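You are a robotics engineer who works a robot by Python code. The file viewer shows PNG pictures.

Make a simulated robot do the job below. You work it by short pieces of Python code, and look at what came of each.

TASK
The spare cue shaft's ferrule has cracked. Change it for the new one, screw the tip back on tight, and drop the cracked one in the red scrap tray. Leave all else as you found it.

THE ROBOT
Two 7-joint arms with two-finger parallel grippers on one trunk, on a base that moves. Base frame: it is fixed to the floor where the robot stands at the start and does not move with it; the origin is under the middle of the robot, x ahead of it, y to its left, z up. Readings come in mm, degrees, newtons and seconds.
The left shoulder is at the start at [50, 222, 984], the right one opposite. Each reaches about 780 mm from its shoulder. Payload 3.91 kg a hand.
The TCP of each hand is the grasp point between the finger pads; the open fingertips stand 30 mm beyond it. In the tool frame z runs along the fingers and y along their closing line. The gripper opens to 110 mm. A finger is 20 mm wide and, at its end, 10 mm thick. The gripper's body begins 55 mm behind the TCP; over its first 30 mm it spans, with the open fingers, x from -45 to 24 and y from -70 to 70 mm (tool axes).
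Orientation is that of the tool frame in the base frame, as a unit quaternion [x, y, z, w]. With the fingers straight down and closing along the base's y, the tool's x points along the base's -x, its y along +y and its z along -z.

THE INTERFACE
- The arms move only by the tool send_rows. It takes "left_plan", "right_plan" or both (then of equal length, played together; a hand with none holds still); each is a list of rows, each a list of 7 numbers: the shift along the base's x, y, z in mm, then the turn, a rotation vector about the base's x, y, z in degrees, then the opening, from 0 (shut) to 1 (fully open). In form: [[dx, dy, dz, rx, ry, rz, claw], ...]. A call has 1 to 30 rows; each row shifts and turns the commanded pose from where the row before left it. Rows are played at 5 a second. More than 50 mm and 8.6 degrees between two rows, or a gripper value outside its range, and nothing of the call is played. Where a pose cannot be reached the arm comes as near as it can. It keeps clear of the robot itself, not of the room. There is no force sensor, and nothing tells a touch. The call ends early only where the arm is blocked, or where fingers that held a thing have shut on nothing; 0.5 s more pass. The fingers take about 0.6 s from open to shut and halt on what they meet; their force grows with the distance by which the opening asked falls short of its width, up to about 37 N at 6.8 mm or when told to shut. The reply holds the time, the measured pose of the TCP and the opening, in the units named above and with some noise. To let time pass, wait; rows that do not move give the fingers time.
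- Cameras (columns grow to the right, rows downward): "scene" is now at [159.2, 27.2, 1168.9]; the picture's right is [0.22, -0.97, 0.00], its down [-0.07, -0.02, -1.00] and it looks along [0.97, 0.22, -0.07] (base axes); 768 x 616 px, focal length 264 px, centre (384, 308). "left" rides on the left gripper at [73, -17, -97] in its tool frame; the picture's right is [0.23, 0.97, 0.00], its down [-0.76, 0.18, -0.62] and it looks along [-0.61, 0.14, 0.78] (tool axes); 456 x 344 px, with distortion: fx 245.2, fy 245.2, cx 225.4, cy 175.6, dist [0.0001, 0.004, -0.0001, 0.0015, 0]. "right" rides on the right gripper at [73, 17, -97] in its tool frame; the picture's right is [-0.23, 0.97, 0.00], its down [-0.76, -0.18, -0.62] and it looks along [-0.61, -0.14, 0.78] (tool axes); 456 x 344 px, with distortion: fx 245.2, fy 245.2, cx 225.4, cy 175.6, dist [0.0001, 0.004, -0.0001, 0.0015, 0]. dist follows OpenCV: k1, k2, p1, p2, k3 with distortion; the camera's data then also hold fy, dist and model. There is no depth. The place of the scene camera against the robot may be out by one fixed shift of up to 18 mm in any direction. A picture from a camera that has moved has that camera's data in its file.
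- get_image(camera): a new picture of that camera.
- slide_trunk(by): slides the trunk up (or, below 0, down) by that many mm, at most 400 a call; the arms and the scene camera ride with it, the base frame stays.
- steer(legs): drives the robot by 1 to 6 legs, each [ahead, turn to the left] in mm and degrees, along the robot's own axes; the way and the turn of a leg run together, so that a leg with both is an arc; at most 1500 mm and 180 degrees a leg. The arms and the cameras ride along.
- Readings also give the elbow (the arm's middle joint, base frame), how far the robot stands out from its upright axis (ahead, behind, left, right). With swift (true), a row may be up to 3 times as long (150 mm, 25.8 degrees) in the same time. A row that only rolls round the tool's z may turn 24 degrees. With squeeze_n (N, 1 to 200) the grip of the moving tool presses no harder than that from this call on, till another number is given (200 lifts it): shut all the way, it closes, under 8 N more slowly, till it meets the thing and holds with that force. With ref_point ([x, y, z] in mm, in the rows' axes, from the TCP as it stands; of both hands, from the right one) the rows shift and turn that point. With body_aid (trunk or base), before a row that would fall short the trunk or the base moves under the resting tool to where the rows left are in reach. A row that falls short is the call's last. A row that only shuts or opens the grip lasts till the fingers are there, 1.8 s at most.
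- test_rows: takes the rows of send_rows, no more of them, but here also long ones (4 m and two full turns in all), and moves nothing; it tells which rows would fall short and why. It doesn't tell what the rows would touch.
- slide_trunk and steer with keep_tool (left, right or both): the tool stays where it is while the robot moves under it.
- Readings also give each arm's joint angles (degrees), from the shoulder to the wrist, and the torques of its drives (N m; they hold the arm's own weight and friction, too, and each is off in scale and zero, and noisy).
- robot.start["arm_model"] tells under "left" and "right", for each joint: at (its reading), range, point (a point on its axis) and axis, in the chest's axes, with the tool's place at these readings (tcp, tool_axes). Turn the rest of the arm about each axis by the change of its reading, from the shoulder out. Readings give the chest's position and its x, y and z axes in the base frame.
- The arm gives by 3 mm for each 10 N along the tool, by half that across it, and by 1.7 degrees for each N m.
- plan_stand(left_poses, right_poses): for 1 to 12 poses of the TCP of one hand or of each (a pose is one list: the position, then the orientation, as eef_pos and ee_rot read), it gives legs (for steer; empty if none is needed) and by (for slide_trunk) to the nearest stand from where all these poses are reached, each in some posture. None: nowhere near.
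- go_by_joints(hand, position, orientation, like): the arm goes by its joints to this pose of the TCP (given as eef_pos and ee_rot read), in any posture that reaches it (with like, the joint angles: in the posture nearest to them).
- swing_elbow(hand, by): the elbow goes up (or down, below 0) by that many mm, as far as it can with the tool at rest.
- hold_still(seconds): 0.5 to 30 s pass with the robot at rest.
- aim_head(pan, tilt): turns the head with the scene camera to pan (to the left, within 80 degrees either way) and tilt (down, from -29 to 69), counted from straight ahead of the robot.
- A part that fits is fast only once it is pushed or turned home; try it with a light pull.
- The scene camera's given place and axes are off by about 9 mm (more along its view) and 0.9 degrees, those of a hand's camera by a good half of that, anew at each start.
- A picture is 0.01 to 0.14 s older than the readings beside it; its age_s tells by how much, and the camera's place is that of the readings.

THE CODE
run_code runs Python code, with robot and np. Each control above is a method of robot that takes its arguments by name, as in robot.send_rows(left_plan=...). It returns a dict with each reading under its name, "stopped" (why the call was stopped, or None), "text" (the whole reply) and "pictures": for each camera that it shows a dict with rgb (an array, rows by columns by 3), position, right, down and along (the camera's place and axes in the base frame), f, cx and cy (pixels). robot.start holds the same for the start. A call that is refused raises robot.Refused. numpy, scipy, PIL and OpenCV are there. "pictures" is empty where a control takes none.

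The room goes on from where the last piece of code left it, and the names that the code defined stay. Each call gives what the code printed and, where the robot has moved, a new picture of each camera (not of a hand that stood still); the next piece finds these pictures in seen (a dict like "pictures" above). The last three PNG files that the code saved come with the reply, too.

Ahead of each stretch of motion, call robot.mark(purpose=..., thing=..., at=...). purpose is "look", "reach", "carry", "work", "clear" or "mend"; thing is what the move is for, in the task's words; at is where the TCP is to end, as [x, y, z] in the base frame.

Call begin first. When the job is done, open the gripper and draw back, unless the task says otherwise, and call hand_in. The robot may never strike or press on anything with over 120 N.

Request:
begin()

```text
The code runs in /workdir/runs/start0.
t: 0.0
left_eef_pos: [484.5, 280.9, 1061.8]
left_ee_rot: [0.001, 1.0, 0.0, 0.0]
left_width: 110.0
left_joint angles: [125.1, 38.8, -96.5, 65.8, -70.6, 115.2, -150.2]
left_joint torques: [15.24, -2.9, 6.35, -0.66, 0.09, 0.14, 0.29]
left_elbow: [249.4, 393.8, 1120.6]
right_eef_pos: [437.9, -140.6, 1111.0]
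right_ee_rot: [0.001, 1.0, 0.0, 0.0]
right_width: 109.8
right_joint angles: [131.6, 24.1, -94.2, 68.2, -57.8, 115.2, -129.9]
right_joint torques: [12.11, -1.17, 4.29, -2.94, 0.03, 0.01, -0.02]
right_elbow: [258.9, -326.7, 1167.8]
trunk travel left (down, up): [-226.0, 256.0]
robot x, y, heading: [3.1, 1.2, -0.2]
stands out: [531.0, 293.0, 456.0, 391.0]
chest position: [-1.6, -1.1, 984.9]
chest axes: [[1.0, 0.0, 0.0], [0.0, 1.0, 0.0], [0.0, 0.0, 1.0]]
head pan, tilt: [12.9, 4.0]
at 0 s; pictures: scene, right, left
```

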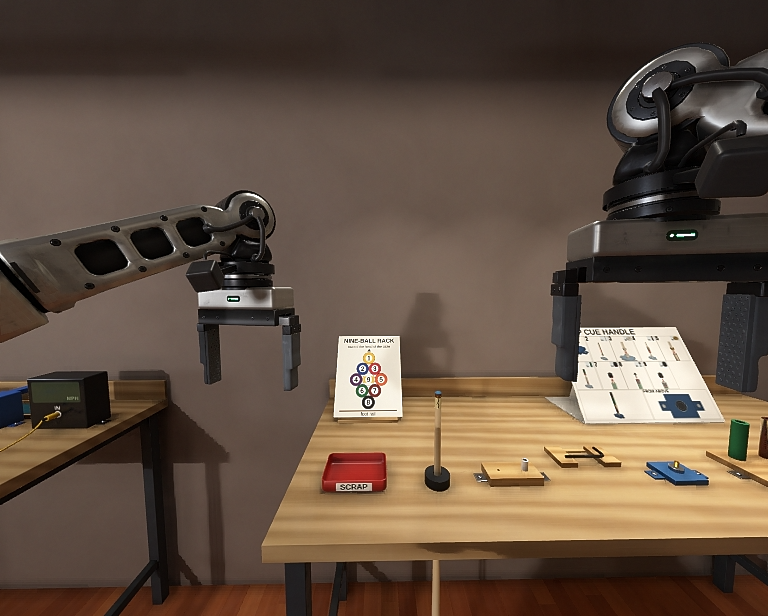

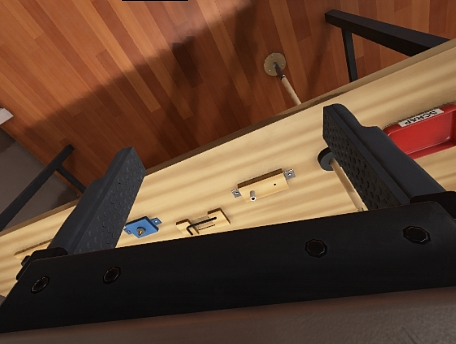

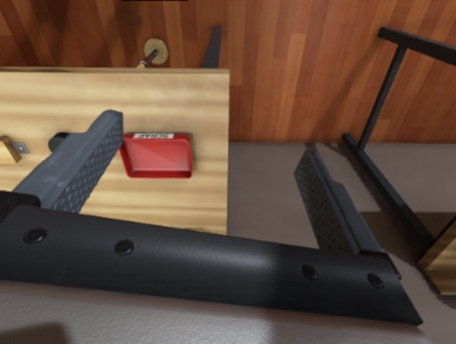

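```python
from PIL import Image
import cv2, json
S=robot.start
print(S.keys())
for k,p in S['pictures'].items():
    print(k,{a:(b if a!='rgb' else b.shape) for a,b in p.items()})
def crop(p,box,s,name):
    im=Image.fromarray(p['rgb'] if isinstance(p,dict) else p).crop(box)
    im=im.resize((int(im.width*s),int(im.height*s)),Image.BICUBIC); im.save(name)
crop(S['pictures']['scene'],(310,320,630,520),4,'a.png')
crop(S['pictures']['scene'],(540,310,768,500),5,'b.png')
crop(S['pictures']['right'],(110,90,456,260),4,'c.png')
print(S['arm_model'])
```

```text
dict_keys(['stopped', 'text', 't', 'left_eef_pos', 'left_ee_rot', 'left_width', 'left_joint angles', 'left_joint torques', 'left_elbow', 'right_eef_pos', 'right_ee_rot', 'right_width', 'right_joint angles', 'right_joint torques', 'right_elbow', 'trunk travel left (down, up)', 'robot x, y, heading', 'stands out', 'chest position', 'chest axes', 'head pan, tilt', 'pictures', 'arm_model'])
scene {'position': array([ 159.2,   27.2, 1168.9]), 'right': array([ 0.223 , -0.9748,  0.    ]), 'down': array([-0.0685, -0.0157, -0.9975]), 'along': array([ 0.9724,  0.2224, -0.0703]), 'f': 264.3, 'cx': 384.0, 'cy': 308.0, 'age_s': 0.03, 'rgb': (616, 768, 3)}
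right {'position': array([ 365.2, -124.5, 1208.2]), 'right': array([ 2.287e-01,  9.735e-01, -5.000e-04]), 'down': array([ 0.7611, -0.1784,  0.6236]), 'along': array([ 0.607 , -0.143 , -0.7817]), 'f': 245.2, 'cx': 225.4, 'cy': 175.6, 'fy': 245.2, 'dist': array([ 0.0001,  0.004 , -0.0001,  0.0015,  0.    ]), 'model': 'radial', 'age_s': 0.02, 'rgb': (344, 456, 3)}
left {'position': array([ 410.6,  264. , 1158.2]), 'right': array([-2.280e-01,  9.736e-01,  9.000e-04]), 'down': array([0.7612, 0.1777, 0.6236]), 'along': array([ 0.607 ,  0.1429, -0.7818]), 'f': 245.2, 'cx': 225.4, 'cy': 175.6, 'fy': 245.2, 'dist': array([ 0.0001,  0.004 , -0.0001,  0.0015,  0.    ]), 'model': 'radial', 'age_s': 0.045, 'rgb': (344, 456, 3)}
{'left': {'at': [125.09, 38.78, -96.52, 65.83, -70.61, 115.16, -150.17], 'range': [[-66.0, 170.0], [-23.0, 147.0], [-147.0, 147.0], [2.0, 144.0], [-164.0, 164.0], [-115.0, 115.0], [-172.0, 172.0]], 'point': [[50.0, 157.8, 0.0], [50.0, 222.2, 0.0], [106.9, 278.2, 40.0], [251.3, 393.2, 138.7], [330.6, 369.4, 183.9], [484.4, 281.3, 267.1], [484.4, 281.3, 212.1]], 'axis': [[0.0, -1.0, 0.0], [-0.5749, 0.0, 0.8182], [-0.6378, -0.6263, -0.4482], [0.513, 0.0885, -0.8538], [-0.7852, 0.4502, -0.4252], [0.4974, 0.8675, 0.0], [0.0, 0.0, 1.0]], 'slides': [False, False, False, False, False, False, False], 'tcp': [484.4, 281.3, 77.1], 'tool_axes': [[-1.0, 0.0, 0.0], [0.0, 1.0, 0.0], [0.0, 0.0, -1.0]]}, 'right': {'at': [131.57, 24.14, -94.15, 68.24, -57.83, 115.16, -129.9], 'range': [[-66.0, 170.0], [-23.0, 147.0], [-147.0, 147.0], [2.0, 144.0], [-164.0, 164.0], [-115.0, 115.0], [-172.0, 172.0]], 'point': [[50.0, -157.8, 0.0], [50.0, -222.2, 0.0], [111.0, -258.8, 54.1], [260.2, -325.7, 184.5], [323.9, -276.2, 233.4], [437.7, -140.3, 316.7], [437.7, -140.3, 261.7]], 'axis': [[0.0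, -1.0, 0.0], [0.6636, 0.0, -0.7481], [0.6827, -0.409, 0.6055], [-0.6397, 0.0661, 0.7658], [0.5811, 0.6937, 0.4255], [-0.7665, 0.6423, -0.0004], [0.0005, 0.0, -1.0]], 'slides': [False, False, False, False, False, False, False], 'tcp': [437.8, -140.3, 126.7], 'tool_axes': [[-1.0, 0.0012, -0.0005], [0.0012, 1.0, 0.0], [0.0005, 0.0, -1.0]]}}
at 0 s; pictures: a.png, b.png, c.png
```

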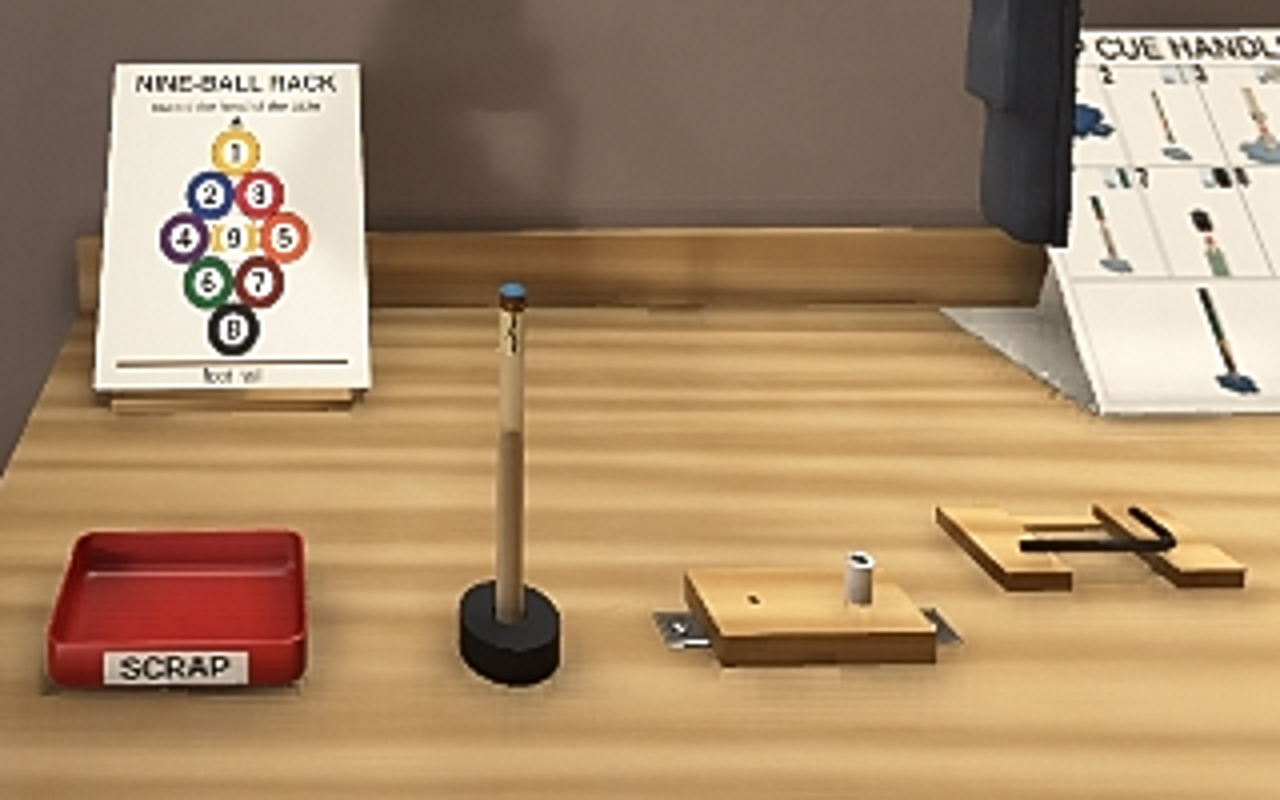

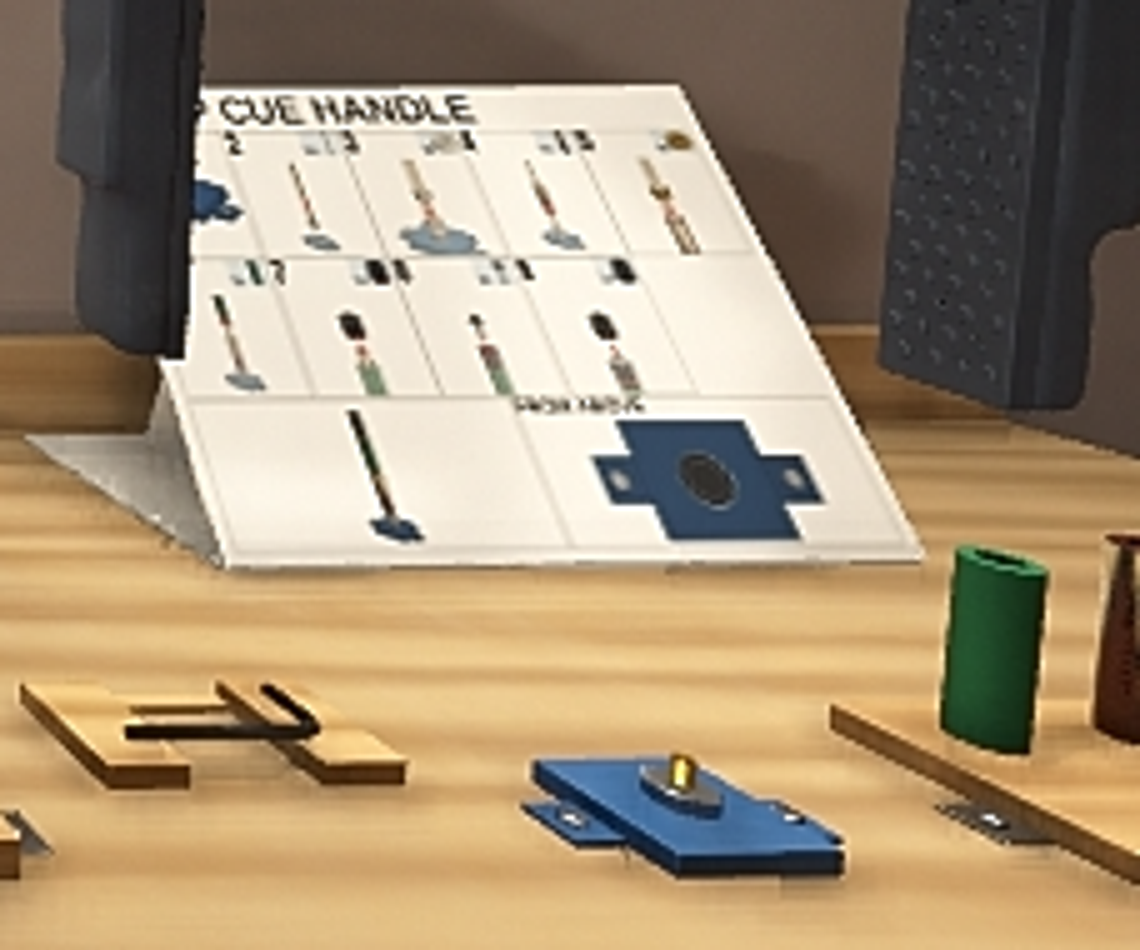

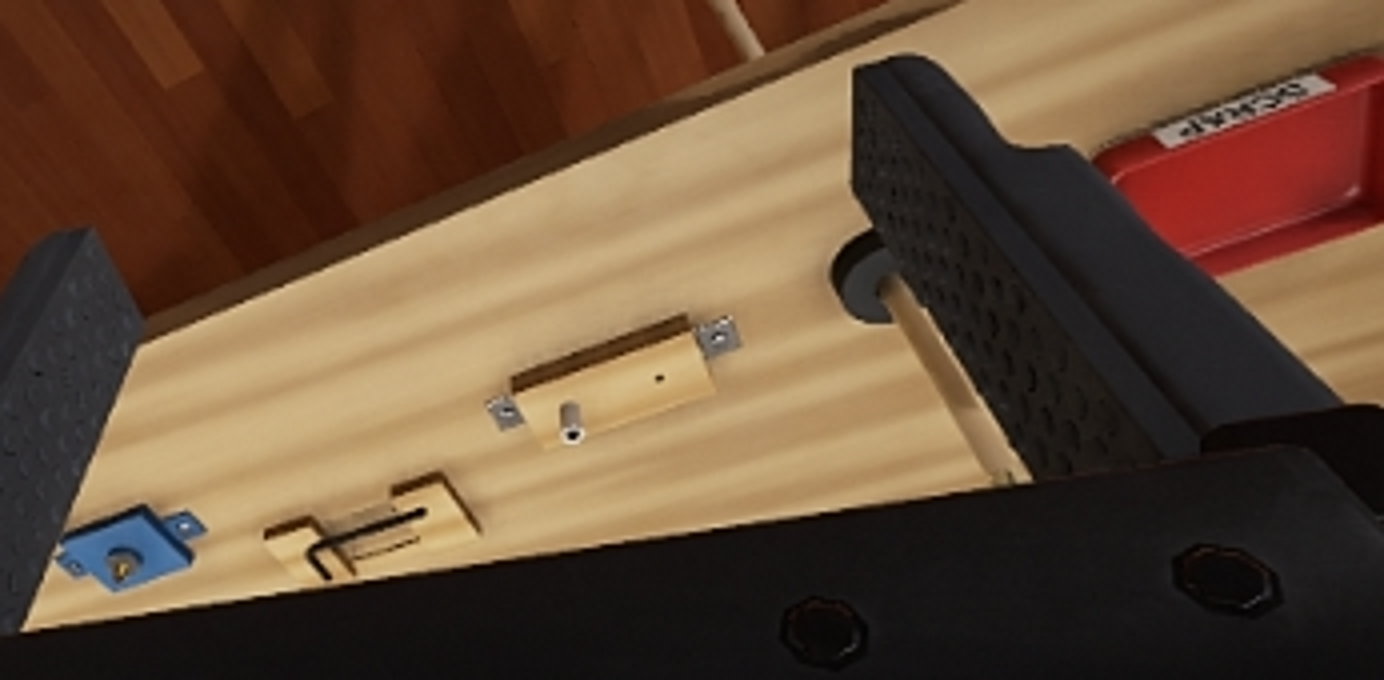

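```python
from scipy.spatial.transform import Rotation as Rot
def ray(p,u,v):
    fx=p['f']; fy=p.get('fy',fx)
    if 'dist' in p:
        K=np.array([[fx,0,p['cx']],[0,fy,p['cy']],[0,0,1]])
        x,y=cv2.undistortPoints(np.array([[[u,v]]],float),K,np.array(p['dist'],float))[0,0]
    else:
        x,y=(u-p['cx'])/fx,(v-p['cy'])/fy
    d=np.array(p['right'])*x+np.array(p['down'])*y+np.array(p['along'])
    return np.array(p['position'],float),d/np.linalg.norm(d)
def proj(p,X):
    X=np.atleast_2d(np.array(X,float))-p['position']
    c=np.stack([X@p['right'],X@p['down'],X@p['along']],1)
    fx=p['f']; fy=p.get('fy',fx)
    K=np.array([[fx,0,p['cx']],[0,fy,p['cy']],[0,0,1]])
    uv,_=cv2.projectPoints(c,np.zeros(3),np.zeros(3),K,np.array(p.get('dist',np.zeros(5)),float))
    return uv[:,0,:]
def tri(rs):
    A=np.zeros((3,3));b=np.zeros(3)
    for o,d in rs:
        M=np.eye(3)-np.outer(d,d);A+=M;b+=M@o
    X=np.linalg.solve(A,b)
    return X.round(1),[round(float(np.linalg.norm(np.cross(X-o,d))),1) for o,d in rs]
def onz(r,z):
    o,d=r; return (o+d*(z-o[2])/d[2]).round(1)
P=S['pictures']
sc=lambda u,v:ray(P['scene'],310+u/4-.5,320+v/4-.5)
rc=lambda u,v:ray(P['right'],110+u/4-.5,90+v/4-.5)
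print('new ferrule top',tri([sc(860,559),rc(572,434)]))
print('hole',tri([sc(754,600),rc(659,378)]))
print('screw L',tri([sc(680,629),rc(718,338)]))
print('collar top',tri([sc(510,615),rc(888,285)]))
print('block corner FL top',tri([sc(722,637),rc(692,331)]))
print('block corner FR top',tri([sc(936,632),rc(513,394)]))
crop(P['left'],(0,20,260,250),5,'c.png')
ims=[robot.get_image(camera='scene')['pictures']['scene'] for i in range(8)]
av=np.mean([i['rgb'] for i in ims],0).astype(np.uint8)
crop(av,(410,380,470,500),10,'a.png')
crop(av,(400,520,480,616),8,'b.png')
```

```text
new ferrule top (array([ 766.2, -151.6,  796.7]), [3.1, 3.1])
hole (array([758.9, -96.5, 769.7]), [2.8, 2.8])
screw L (array([753.1, -57.6, 750.3]), [3.1, 3.1])
collar top (array([726.8,  35.1, 762.1]), [3.0, 3.0])
block corner FL top (array([730.3, -74.8, 766.2]), [2.0, 2.0])
block corner FR top (array([ 745.5, -182.3,  775.8]), [2.1, 2.1])
at 0 s; pictures: c.png, a.png, b.png
```

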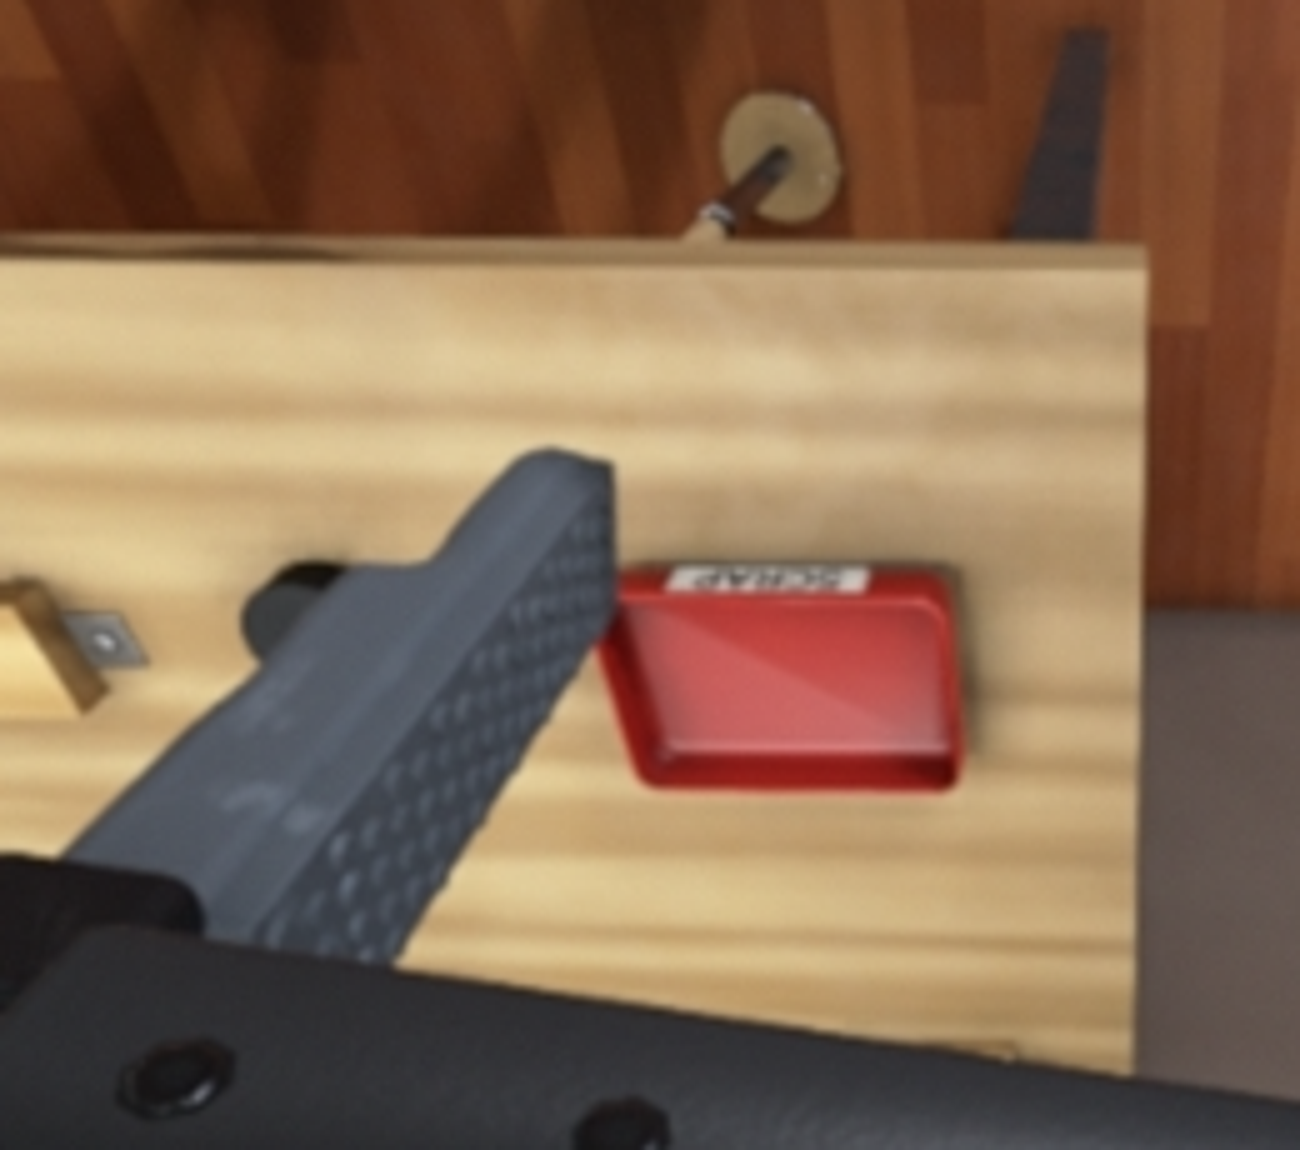

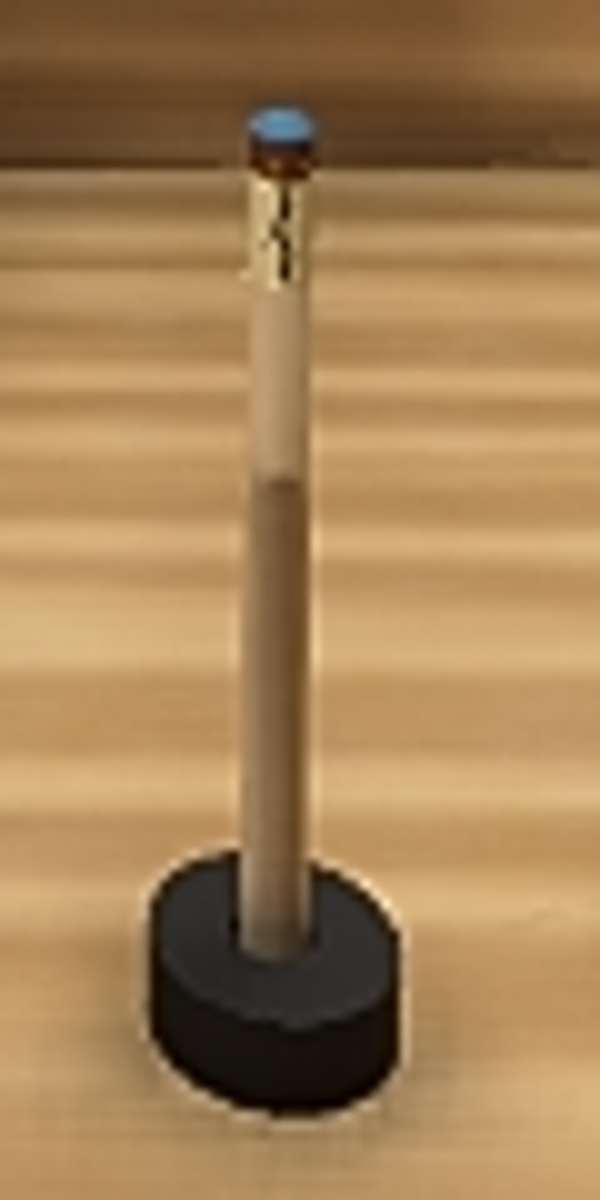

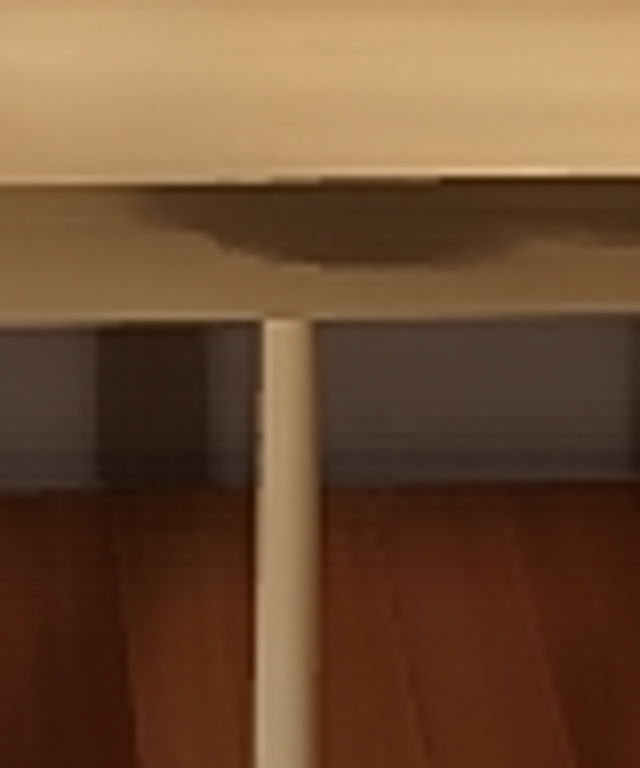

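```python
lc=lambda u,v:ray(P['left'],0+u/5-.5,20+v/5-.5)
print('screw L',tri([sc(680,629),rc(718,338),lc(103,641)]), tri([rc(718,338),lc(103,641)]))
print('floor foot',tri([ray(P['right'],275,65),lc(780,157)]))
print('table corner FL',tri([ray(P['scene'],262,546),lc(1147,270)]))
for uv in [(262,546),(767,536),(331,398)]:
    print(uv,onz(ray(P['scene'],*uv),750))
for uv in [(140,345),(965,0)]:
    print(uv,onz(rc(*uv),750))
for uv in [(0,262),(1147,270)]:
    print(uv,onz(lc(*uv),750))
print('tray', [onz(sc(*uv),775) for uv in [(50,645),(305,645),(303,532),(80,534)]])
print('tray', [onz(lc(*uv),775) for uv in [(590,600),(955,600),(960,790),(645,790)]])
o,d=ray(P['scene'],437.8,392)
for x in (720,730,740): print(o+d*(x-o[0])/d[0])
o,d=ray(P['scene'],437.8,397.5)
for x in (720,730,740): print(o+d*(x-o[0])/d[0])
o,d=ray(P['scene'],437.8,408.5)
for x in (720,730,740): print(o+d*(x-o[0])/d[0])
```

```text
screw L (array([742.9, -58.2, 759.7]), [4.5, 3.2, 1.5]) (array([744.1, -61.3, 758. ]), [0.1, 0.1])
floor foot (array([712.7,  27. ,   5.9]), [3.3, 3.3])
table corner FL (array([513.9, 303. , 754.3]), [10.5, 10.5])
(262, 546) [508.6 311.9 750. ]
(767, 536) [ 715.7 -514.5  750. ]
(331, 398) [1083.3  448.7  750. ]
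(140, 345) [ 677.2 -397.1  750. ]
(965, 0) [574.5  65.8 750. ]
(0, 262) [604.1 -59.6 750. ]
(1147, 270) [523.1 296.4 750. ]
tray [array([636.6, 267.6, 775. ]), array([665.9, 139.4, 775. ]), array([758.1, 161.1, 775. ]), array([726.1, 291.8, 775. ])]
tray [array([671.6, 127. , 775. ]), array([641.9, 254.4, 775. ]), array([728.4, 268.7, 775. ]), array([757.3, 145.1, 775. ])]
[720.          37.88833544 950.82008443]
[730.          38.0789263  946.93135555]
[740.          38.26951716 943.04262667]
[720.          37.71943858 938.80339582]
[730.          37.90701773 934.70038932]
[740.          38.09459688 930.59738283]
[720.          37.38018831 914.66638711]
[730.          37.56171806 910.13297747]
[740.          37.74324781 905.59956783]
at 0 s; pictures: none, as the robot has not moved
```

```python
from scipy.optimize import least_squares
AM=S['arm_model']
def fk(h,q):
    m=AM[h];R=np.eye(3);t=np.zeros(3);pts=[]
    for i in range(7):
        a=np.array(m['axis'][i]);a=a/np.linalg.norm(a);p=np.array(m['point'][i])
        pts.append(R@p+t)
        Ri=Rot.from_rotvec(a*np.radians(q[i]-m['at'][i])).as_matrix()
        t=R@(p-Ri@p)+t;R=R@Ri
    return R@np.array(m['tcp'])+t, R@np.array(m['tool_axes']).T, np.array(pts)
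RD=np.diag([-1.,1,-1])
def Rz(a): return Rot.from_euler('z',a,degrees=True).as_matrix()
def ik(h,p,R,q0):
    m=AM[h];lo,hi=np.array(m['range']).T
    q0=np.clip(q0,lo+1,hi-1)
    def f(q):
        pp,RR,_=fk(h,q)
        return np.r_[pp-p,300*Rot.from_matrix(RR@R.T).as_rotvec(),0.01*(q-q0)[:6]]
    r=least_squares(f,q0,bounds=(lo,hi))
    return r.x.round(0),round(np.linalg.norm(r.fun[:6]),1)
print('leg foot',onz(ray(P['right'],330,17),0), onz(ray(P['left'],216,26),0))
for bx,up in [(200,100),(230,100),(230,160)]:
    ch=np.array([bx,10,985+up])
    print(bx,up)
    for h,n,p in [('left','tip',[720,33,970]),('left','tip+',[720,33,1020]),('right','fer',[720,33,950]),('right','fer+',[720,33,1000]),('right','new',[758,-152,810]),('right','tray',[700,175,830])]:
        q,e=ik(h,np.array(p)-ch,RD,np.array(AM[h]['at']))
        print('  ',h,n,q,e,(fk(h,q)[2][3]+ch).round(0))
print(robot.plan_stand(left_poses=[[720,33,970,0,1,0,0],[720,33,1020,0,1,0,0]],right_poses=[[720,33,1000,0,1,0,0],[758,-152,810,0,1,0,0],[700,190,830,0,1,0,0]])['text'])
```

```text
leg foot [582.8 268.6   0. ] [561.8 260.7   0. ]
200 100
   left tip [ 103.    9.  -98.   65.  -76.   91. -125.] 0.0 [ 540.  259. 1149.]
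   left tip+ [ 108.    7.  -96.   61.  -73.   96. -127.] 0.0 [ 534.  249. 1175.]
   right fer [ 104.   -0. -104.   57.  -71.   86. -125.] 0.0 [ 540. -193. 1152.]
   right fer+ [ 109.   -1. -102.   54.  -68.   91. -127.] 0.0 [ 532. -187. 1178.]
   right new [  91.   23. -111.   64.  -79.   72. -141.] 0.0 [ 531. -311. 1083.]
   right tray [  82.  -23.  -90.   34.  -97.   83. -122.] 22.4 [ 514.  -78. 1048.]
230 100
   left tip [ 104.   13.  -97.   75.  -76.   90. -118.] 0.0 [ 566.  280. 1154.]
   left tip+ [ 109.   11.  -95.   71.  -72.   95. -120.] 0.0 [ 560.  270. 1180.]
   right fer [ 105.    4. -103.   68.  -72.   85. -118.] 0.0 [ 569. -214. 1158.]
   right fer+ [ 110.    3. -101.   65.  -68.   90. -120.] 0.0 [ 561. -208. 1183.]
   right new [  93.   28. -111.   75.  -82.   71. -134.] 0.0 [ 551. -335. 1092.]
   right tray [  81.  -23.  -90.   39.  -98.   85. -118.] 8.2 [ 543.  -78. 1043.]
230 160
   left tip [  98.   13. -100.   77.  -80.   84. -117.] 0.0 [ 572.  280. 1183.]
   left tip+ [ 103.   13.  -97.   76.  -76.   89. -118.] 0.0 [ 567.  280. 1209.]
   right fer [  99.    4. -106.   70.  -76.   79. -117.] 0.0 [ 575. -214. 1186.]
   right fer+ [ 104.    4. -103.   69.  -72.   84. -118.] 0.0 [ 570. -214. 1213.]
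   right new [  86.   25. -113.   70.  -85.   65. -136.] 0.0 [ 556. -321. 1118.]
   right tray [  73.  -23.  -90.   37. -105.   80. -119.] 14.3 [ 534.  -78. 1067.]
legs: [[375.0, 0.0], [0.0, 15.0]]
by: 0.0
at 0 s; pictures: scene
```

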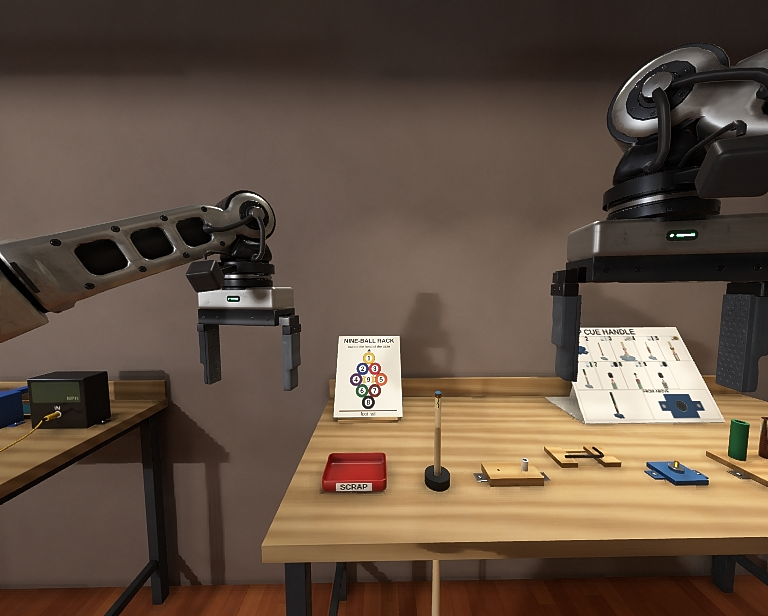

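```python
robot.mark(purpose='look',thing='spare cue shaft and the floor before the bench',at=[484.5,280.9,1061.8])
r=robot.aim_head(pan=-5,tilt=42)
print(r['text'])
```

```text
t: 1.4
left_eef_pos: [484.5, 280.8, 1061.8]
left_ee_rot: [0.001, 1.0, 0.0, 0.0]
left_width: 110.0
left_joint angles: [125.1, 38.8, -96.5, 65.8, -70.6, 115.2, -150.2]
left_joint torques: [15.53, -3.13, 6.24, -0.61, 0.13, 0.17, 0.25]
left_elbow: [249.4, 393.8, 1120.6]
right_eef_pos: [437.9, -140.6, 1111.0]
right_ee_rot: [0.001, 1.0, 0.0, 0.0]
right_width: 109.8
right_joint angles: [131.6, 24.1, -94.2, 68.2, -57.8, 115.2, -129.9]
right_joint torques: [12.25, -1.3, 4.35, -2.87, 0.03, -0.06, -0.03]
right_elbow: [258.9, -326.7, 1167.8]
trunk travel left (down, up): [-226.0, 256.0]
robot x, y, heading: [3.1, 1.2, -0.2]
stands out: [531.0, 293.0, 456.0, 391.0]
chest position: [-1.6, -1.1, 984.9]
chest axes: [[1.0, 0.0, 0.0], [0.0, 1.0, 0.0], [0.0, 0.0, 1.0]]
head pan, tilt: [-5.0, 41.9]
at 1 s; pictures: scene
```

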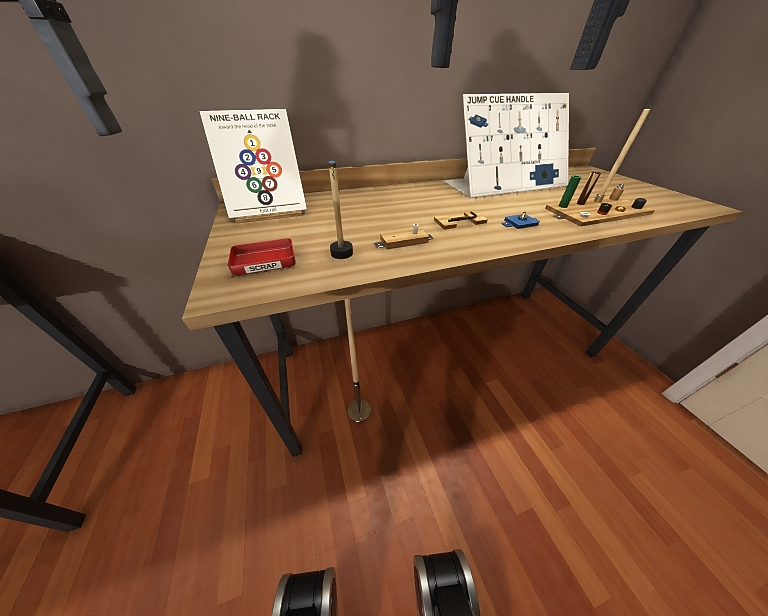

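```python
p=seen['scene'];print({a:b for a,b in p.items() if a!='rgb'})
SC1=p
for n,uv,z in [('leg',(296,455),0),('foot',(359,412),0),('other leg',(80,528),0),('knee',(440,552),500),('knee',(305,572),500),('corner',(183,319),755),('corner',(741,211),755)]:
    print(n,onz(ray(p,*uv),z))
crop(p,(220,150,500,290),5,'a.png')
```

```text
{'position': array([ 146.2,   -9.3, 1090.3]), 'right': array([-0.0866, -0.9962,  0.    ]), 'down': array([-0.6658,  0.0579, -0.7439]), 'along': array([ 0.7411, -0.0644, -0.6683]), 'f': 264.3, 'cx': 384.0, 'cy': 308.0, 'age_s': 0.031}
leg [548.9 292.5   0. ]
foot [699.1  50.4   0. ]
other leg [388.8 947.3   0. ]
knee [ 193.3 -106.   500. ]
knee [188.8 112.5 500. ]
corner [519.9 324.3 755. ]
corner [  882.9 -1223.4   755. ]
at 1 s; pictures: a.png
```

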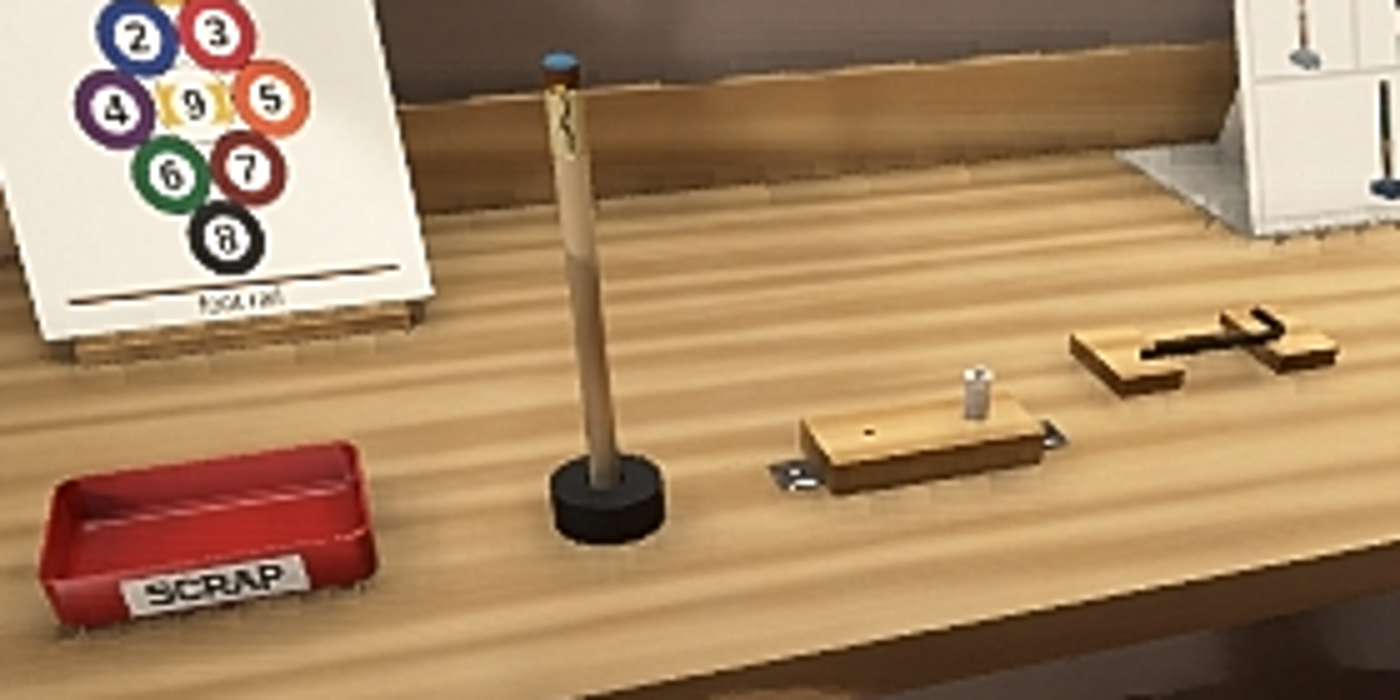

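```python
for L,a,up in [(280,6,0),(290,8,0),(300,10,0)]:
    ar=np.radians(a);ch=np.array([L*np.sin(ar)/ar,L*(1-np.cos(ar))/ar,985+up])
    print(L,a,ch)
    for h,n,p,yaw in [('left','tip',[720,33,970],0),('left','tip+',[720,33,1020],0),('left','park',[680,380,1020],0),('right','fer',[720,33,950],0),('right','fer+',[720,33,1000],0),('right','new',[758,-152,810],0),('right','tray',[700,195,820],0)]:
        q,e=ik(h,Rz(-a)@(np.array(p)-ch),Rz(yaw-a)@RD,np.array(AM[h]['at']))
        print('  ',h,n,q,e,(Rz(a)@fk(h,q)[2][3]+ch).round(0))
```

```text
280 6 [279.48852326  14.64737284 985.        ]
   left tip [ 115.    5.  -91.   73.  -67.   99. -117.] 0.0 [ 574.  275. 1111.]
   left tip+ [ 119.    3.  -89.   65.  -64.  104. -120.] 0.0 [ 566.  264. 1130.]
   left park [ 125.   54.  -97.   85.  -71.  113. -152.] 0.0 [ 439.  485. 1093.]
   right fer [ 116.   16.  -97.   84.  -65.   94. -107.] 0.0 [ 621. -236. 1111.]
   right fer+ [ 121.   14.  -95.   78.  -61.   99. -109.] 0.0 [ 609. -227. 1135.]
   right new [ 106.   46. -109.  100.  -80.   81. -123.] 0.0 [ 586. -379. 1039.]
   right tray [ 102.  -14. -103.   60.  -71.   82. -103.] 0.0 [ 620.  -82. 1040.]
290 8 [289.05863487  20.2129488  985.        ]
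   left tip [ 115.    3.  -90.   72.  -67.   98. -117.] 0.0 [ 576.  281. 1111.]
   left tip+ [ 120.    0.  -88.   65.  -63.  104. -120.] 0.0 [ 565.  263. 1134.]
   left park [ 125.   52.  -96.   86.  -70.  112. -151.] 0.0 [ 439.  490. 1097.]
   right fer [ 117.   20.  -96.   89.  -65.   94. -104.] 0.0 [ 635. -240. 1113.]
   right fer+ [ 121.   19.  -94.   83.  -61.   99. -106.] 0.0 [ 625. -236. 1132.]
   right new [ 107.   51. -110.  104.  -81.   82. -122.] 0.0 [ 593. -383. 1037.]
   right tray [ 103.  -10. -103.   67.  -72.   82.  -98.] 0.0 [ 640.  -83. 1046.]
300 10 [298.47923101  26.11354901 985.        ]
   left tip [ 115.   -0.  -89.   72.  -66.   98. -116.] 0.0 [ 578.  281. 1111.]
   left tip+ [ 120.   -2.  -88.   64.  -63.  103. -120.] 0.0 [ 567.  268. 1134.]
   left park [ 124.   50.  -96.   87.  -69.  111. -150.] 0.0 [ 441.  496. 1099.]
   right fer [ 118.   25.  -96.   94.  -65.   94. -101.] 0.0 [ 648. -247. 1114.]
   right fer+ [ 122.   23.  -94.   88.  -61.   99. -103.] 0.0 [ 639. -239. 1133.]
   right new [ 109.   57. -111.  109.  -82.   82. -120.] 0.0 [ 596. -390. 1036.]
   right tray [ 103.   -5. -102.   74.  -73.   81.  -94.] 0.0 [ 662.  -89. 1047.]
at 1 s; pictures: none, as the robot has not moved
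```

```python
robot.mark(purpose='reach',thing='spare cue shaft',at=[732,345,1062])
r=robot.steer(legs=[[280,6]])
print(r['text'])
```

```text
t: 3.6
left_eef_pos: [729.2, 346.0, 1061.8]
left_ee_rot: [-0.052, 0.999, 0.0, 0.0]
left_width: 110.0
left_joint angles: [125.1, 38.8, -96.5, 65.8, -70.6, 115.2, -150.2]
left_joint torques: [15.85, -2.83, 6.57, -0.77, 0.09, 0.11, 0.27]
left_elbow: [485.1, 430.5, 1121.9]
right_eef_pos: [727.5, -79.2, 1110.9]
right_ee_rot: [-0.052, 0.999, -0.001, 0.0]
right_width: 109.8
right_joint angles: [131.6, 24.1, -94.2, 68.2, -57.8, 115.2, -129.9]
right_joint torques: [12.17, -0.88, 4.48, -2.6, -0.02, -0.08, -0.03]
right_elbow: [571.8, -278.4, 1168.7]
trunk travel left (down, up): [-226.0, 256.0]
robot x, y, heading: [276.2, 15.5, 6.2]
stands out: [531.0, 293.0, 456.0, 391.0]
chest position: [277.7, 15.1, 984.6]
chest axes: [[0.9944, 0.1055, -0.0002], [-0.1055, 0.9944, 0.0001], [0.0002, -0.0001, 1.0]]
head pan, tilt: [-5.0, 41.9]
at 4 s; pictures: scene, right, left
```

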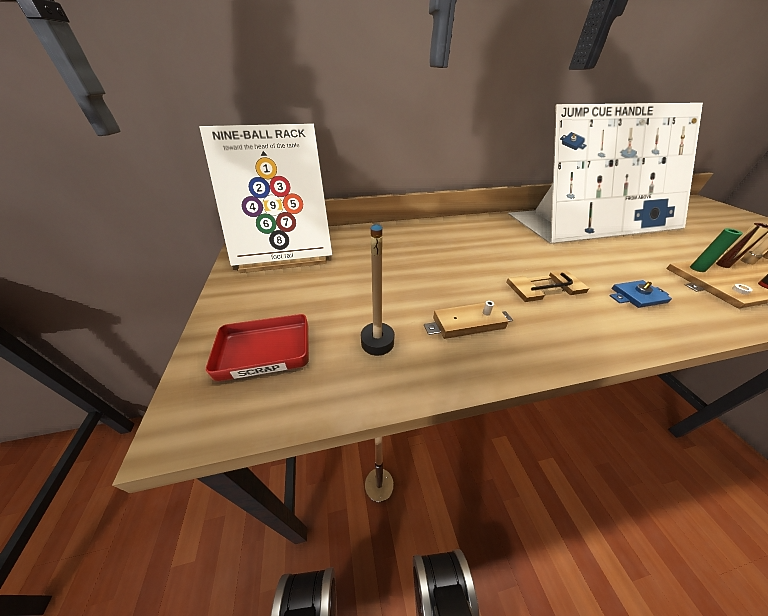

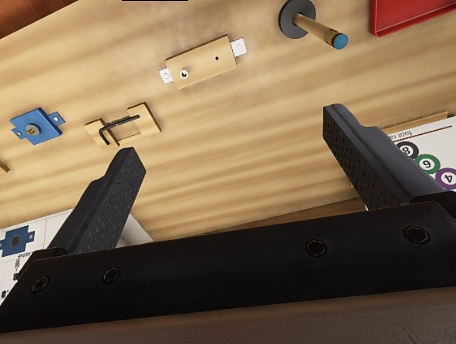

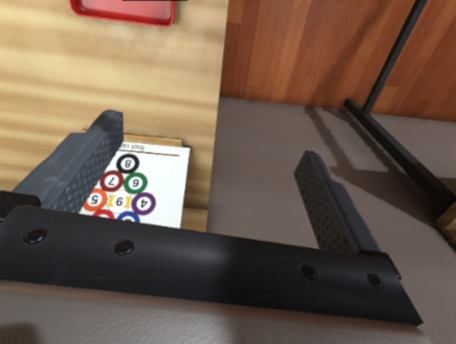

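```python
LOG={}
def snap(cam,name=None,n=6):
    rs=[robot.get_image(camera=cam) for i in range(n)]
    ps=[r['pictures'][cam] for r in rs]
    p=dict(ps[-1]); p['f32']=np.mean([q['rgb'] for q in ps],0); p['rgb']=p['f32'].round().astype(np.uint8)
    for k in ('position','right','down','along'): p[k]=np.mean([q[k] for q in ps],0)
    p['rs']=[{k:v for k,v in r.items() if k!='pictures'} for r in rs]
    if name: LOG[name]=p
    return p
s2=snap('scene','s2');r2=snap('right','r2');l2=snap('left','l2')
print(r2['rs'][0]);print(r2['rs'][1])
crop(s2,(340,210,540,370),6,'a.png')
crop(r2,(150,0,370,110),6,'b.png')
crop(s2,(360,218,394,262),20,'c.png')
```

```text
{'stopped': None, 'text': 'taken', 'taken': ''}
{'stopped': None, 'text': 'taken', 'taken': ''}
at 4 s; pictures: a.png, b.png, c.png
```

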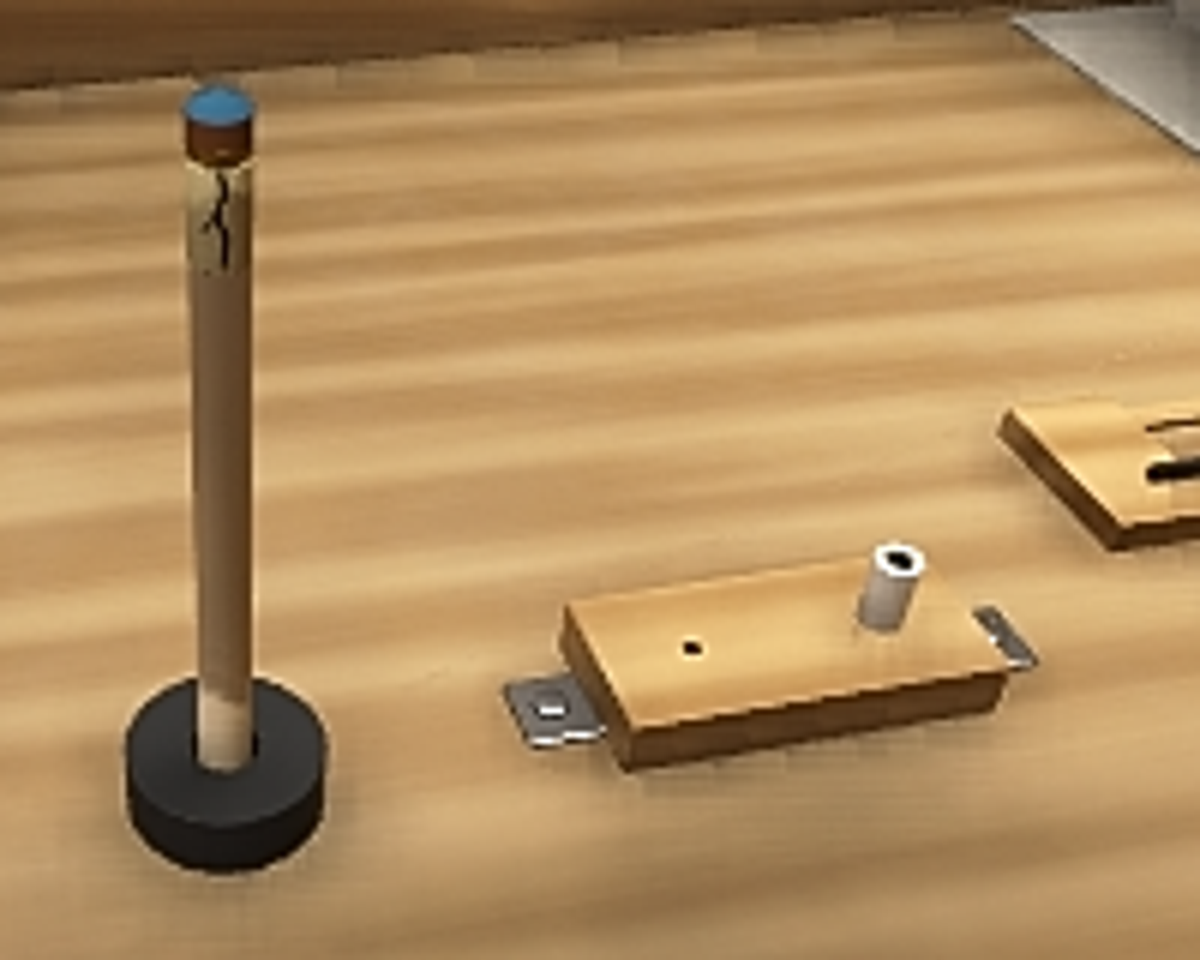

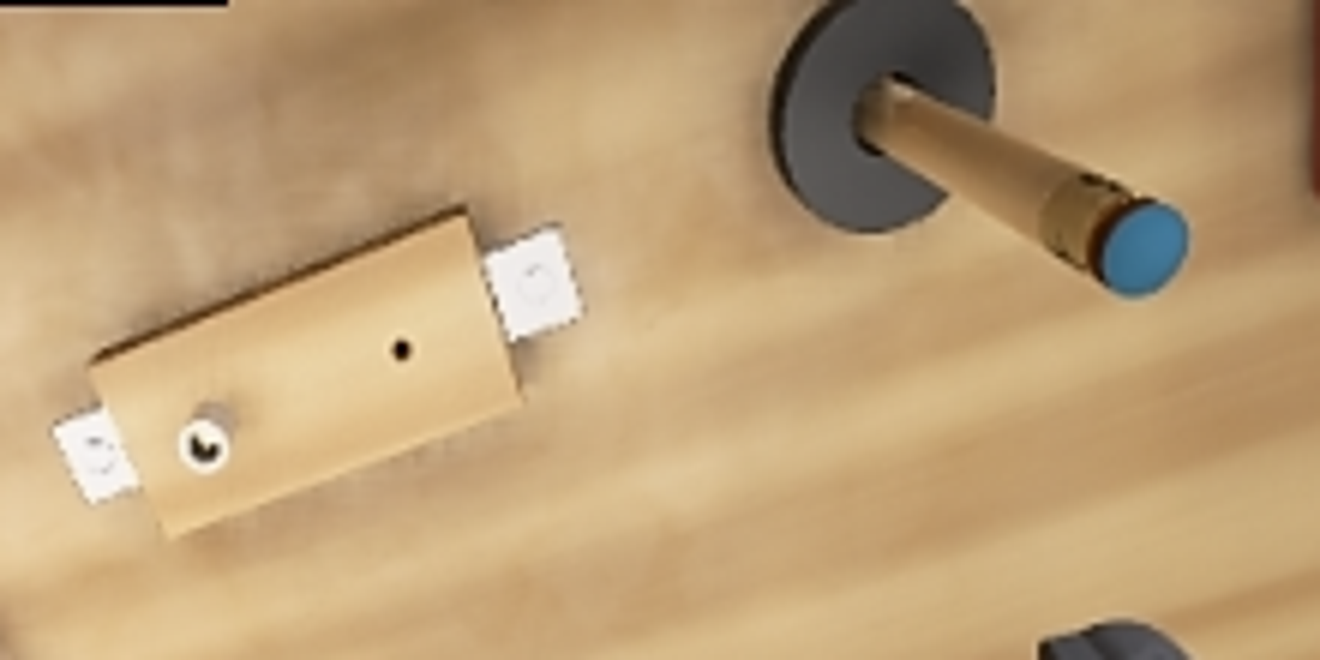

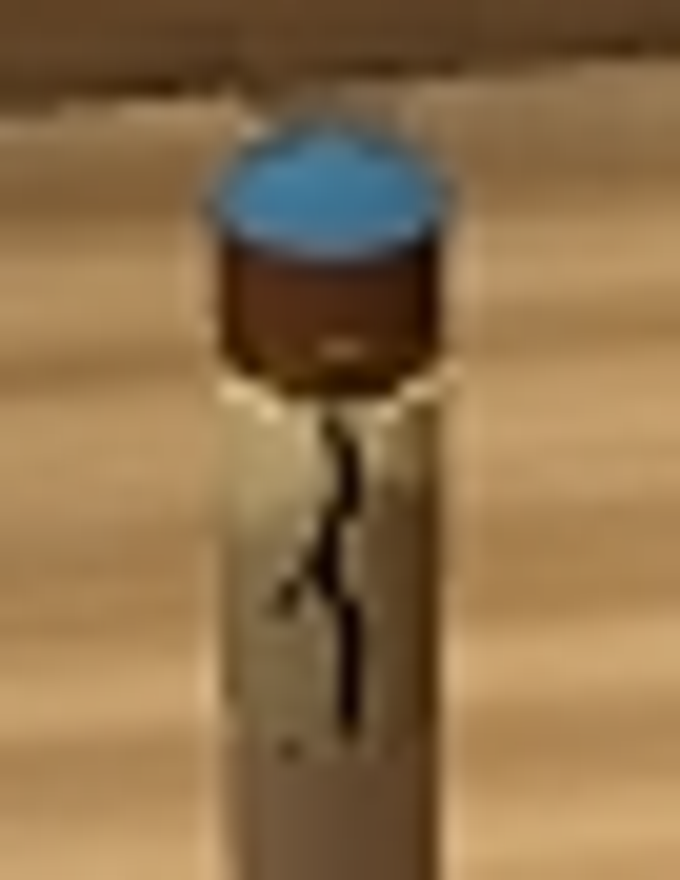

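```python
LOG['s0']=P['scene'];LOG['r0']=P['right'];LOG['l0']=P['left'];LOG['s1']=SC1
OBS=[]
def add(name,box,s,sig=0.4,**pts):
    for k,(u,v) in pts.items(): OBS.append((name,k,box[0]+u/s-.5,box[1]+v/s-.5,sig))
add('s0',(310,320),4,new=(860,559),hole=(754,600),scrL=(680,629),col=(510,615),bFL=(722,637),bFR=(936,632),bBL=(687,571),tip=(513,291))
add('r0',(110,90),4,new=(572,434),hole=(659,378),scrL=(718,338),bFL=(692,331),bFR=(513,394),bBL=(714,394),scrR=(507,411))
add('l0',(0,20),5,scrL=(103,641),tc=(1147,270))
add('s1',(220,150),5,new=(979,372),hole=(869,432),scrL=(796,472),col=(607,481),bFL=(833,464),bBL=(803,418),tip=(560,62))
add('s2',(340,210),6,new=(899,560),hole=(692,648),scrL=(551,706),col=(227,748),bFL=(634,730),bFR=(1008,670),bBL=(567,606),tip=(219,106))
add('r2',(150,0),6,new=(204,446),hole=(401,349),scrL=(535,284),col=(887,110),bFL=(467,214),bFR=(90,368),bBL=(522,401),tip=(1144,249),scrR=(101,456))
add('s0',(0,0),1,sig=1,tc=(262,546));add('s1',(0,0),1,sig=1,tc=(183,319));add('s2',(0,0),1,sig=1,tc=(113,485))
CAL={c:np.zeros(6) for c in 'slr'}
def corr(p,c):
    R=np.array([p['right'],p['down'],p['along']]).T
    R2=R@Rot.from_rotvec(np.radians(c[3:])).as_matrix()
    q=dict(p);q['position']=np.array(p['position'])+R@c[:3];q['right'],q['down'],q['along']=R2.T
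    return q
def C(name): return corr(LOG[name],CAL[name[0]])
PT={}
def BA(extra=None,show=True):
    names=sorted({o[1] for o in OBS}); names=[n for n in names if sum(o[1]==n for o in OBS)>1]
    x0=np.r_[np.concatenate([CAL[c] for c in 'slr']),np.concatenate([tri([ray(C(o[0]),o[2],o[3]) for o in OBS if o[1]==n])[0] for n in names])]
    ob=[o for o in OBS if o[1] in names]
    def f(x):
        cal={c:x[6*i:6*i+6] for i,c in enumerate('slr')};pt=dict(zip(names,x[18:].reshape(-1,3)))
        cams={n:corr(LOG[n],cal[n[0]]) for n in {o[0] for o in ob}}
        res=[(proj(cams[o[0]],pt[o[1]])[0]-o[2:4])/o[4] for o in ob]
        res+=[cal['s']/[6,6,9,.6,.6,.6],cal['l']/[3,3,4,.35,.35,.35],cal['r']/[3,3,4,.35,.35,.35]]
        res+=[(pt['tip'][:2]-pt['col'][:2])/.7,np.array([pt[k][2]-pt['hole'][2] for k in ('bFL','bFR','bBL')])/.5]
        if extra: res+=extra(cal,pt)
        return np.concatenate(res)
    r=least_squares(f,x0,loss='soft_l1',f_scale=2)
    sd=np.sqrt(np.diag(np.linalg.inv(r.jac.T@r.jac)))
    for i,c in enumerate('slr'):
        CAL[c]=r.x[6*i:6*i+6]; print(c,CAL[c].round(2),sd[6*i:6*i+6].round(2))
    for n,v,s in zip(names,r.x[18:].reshape(-1,3),sd[18:].reshape(-1,3)):
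        PT[n]=v; print(n,v.round(1),s.round(1))
    if show:
        for o,e in zip(ob,r.fun[:2*len(ob)].reshape(-1,2)):
            if np.abs(e).max()>2: print('  res',o[:2],(e*o[4]).round(2))
BA()
```

```text
s [ 1.73  1.15  9.39 -0.38  1.09  0.3 ] [2.76 2.16 0.93 0.14 0.1  0.05]
l [  3.2   -2.65 -12.64   0.3    0.08  -0.1 ] [2.78 2.68 2.89 0.33 0.28 0.23]
r [-4.2  -3.72 -7.12  0.03  0.16 -0.23] [2.78 2.6  1.86 0.18 0.17 0.15]
bBL [760.3 -68.4 778.5] [2.2 2.9 2.4]
bFL [712.6 -78.4 778.2] [2.1 2.9 2.4]
bFR [ 736.6 -185.2  778.1] [2.2 3.1 2.4]
col [703.1  27.4 780.4] [2.1 2.8 2.5]
hole [742.9 -99.7 778.4] [2.2 2.9 2.4]
new [ 754.8 -154.3  801.2] [2.2 3.  2.5]
scrL [734.3 -61.9 763.3] [2.2 2.9 2.5]
scrR [ 764.9 -193.3  760.4] [2.4 3.2 3.3]
tc [509.1 296.8 761.9] [1.8 2.9 2.2]
tip [703.4  27.6 953.8] [2.1 2.7 2.1]
at 4 s; pictures: none, as the robot has not moved
```

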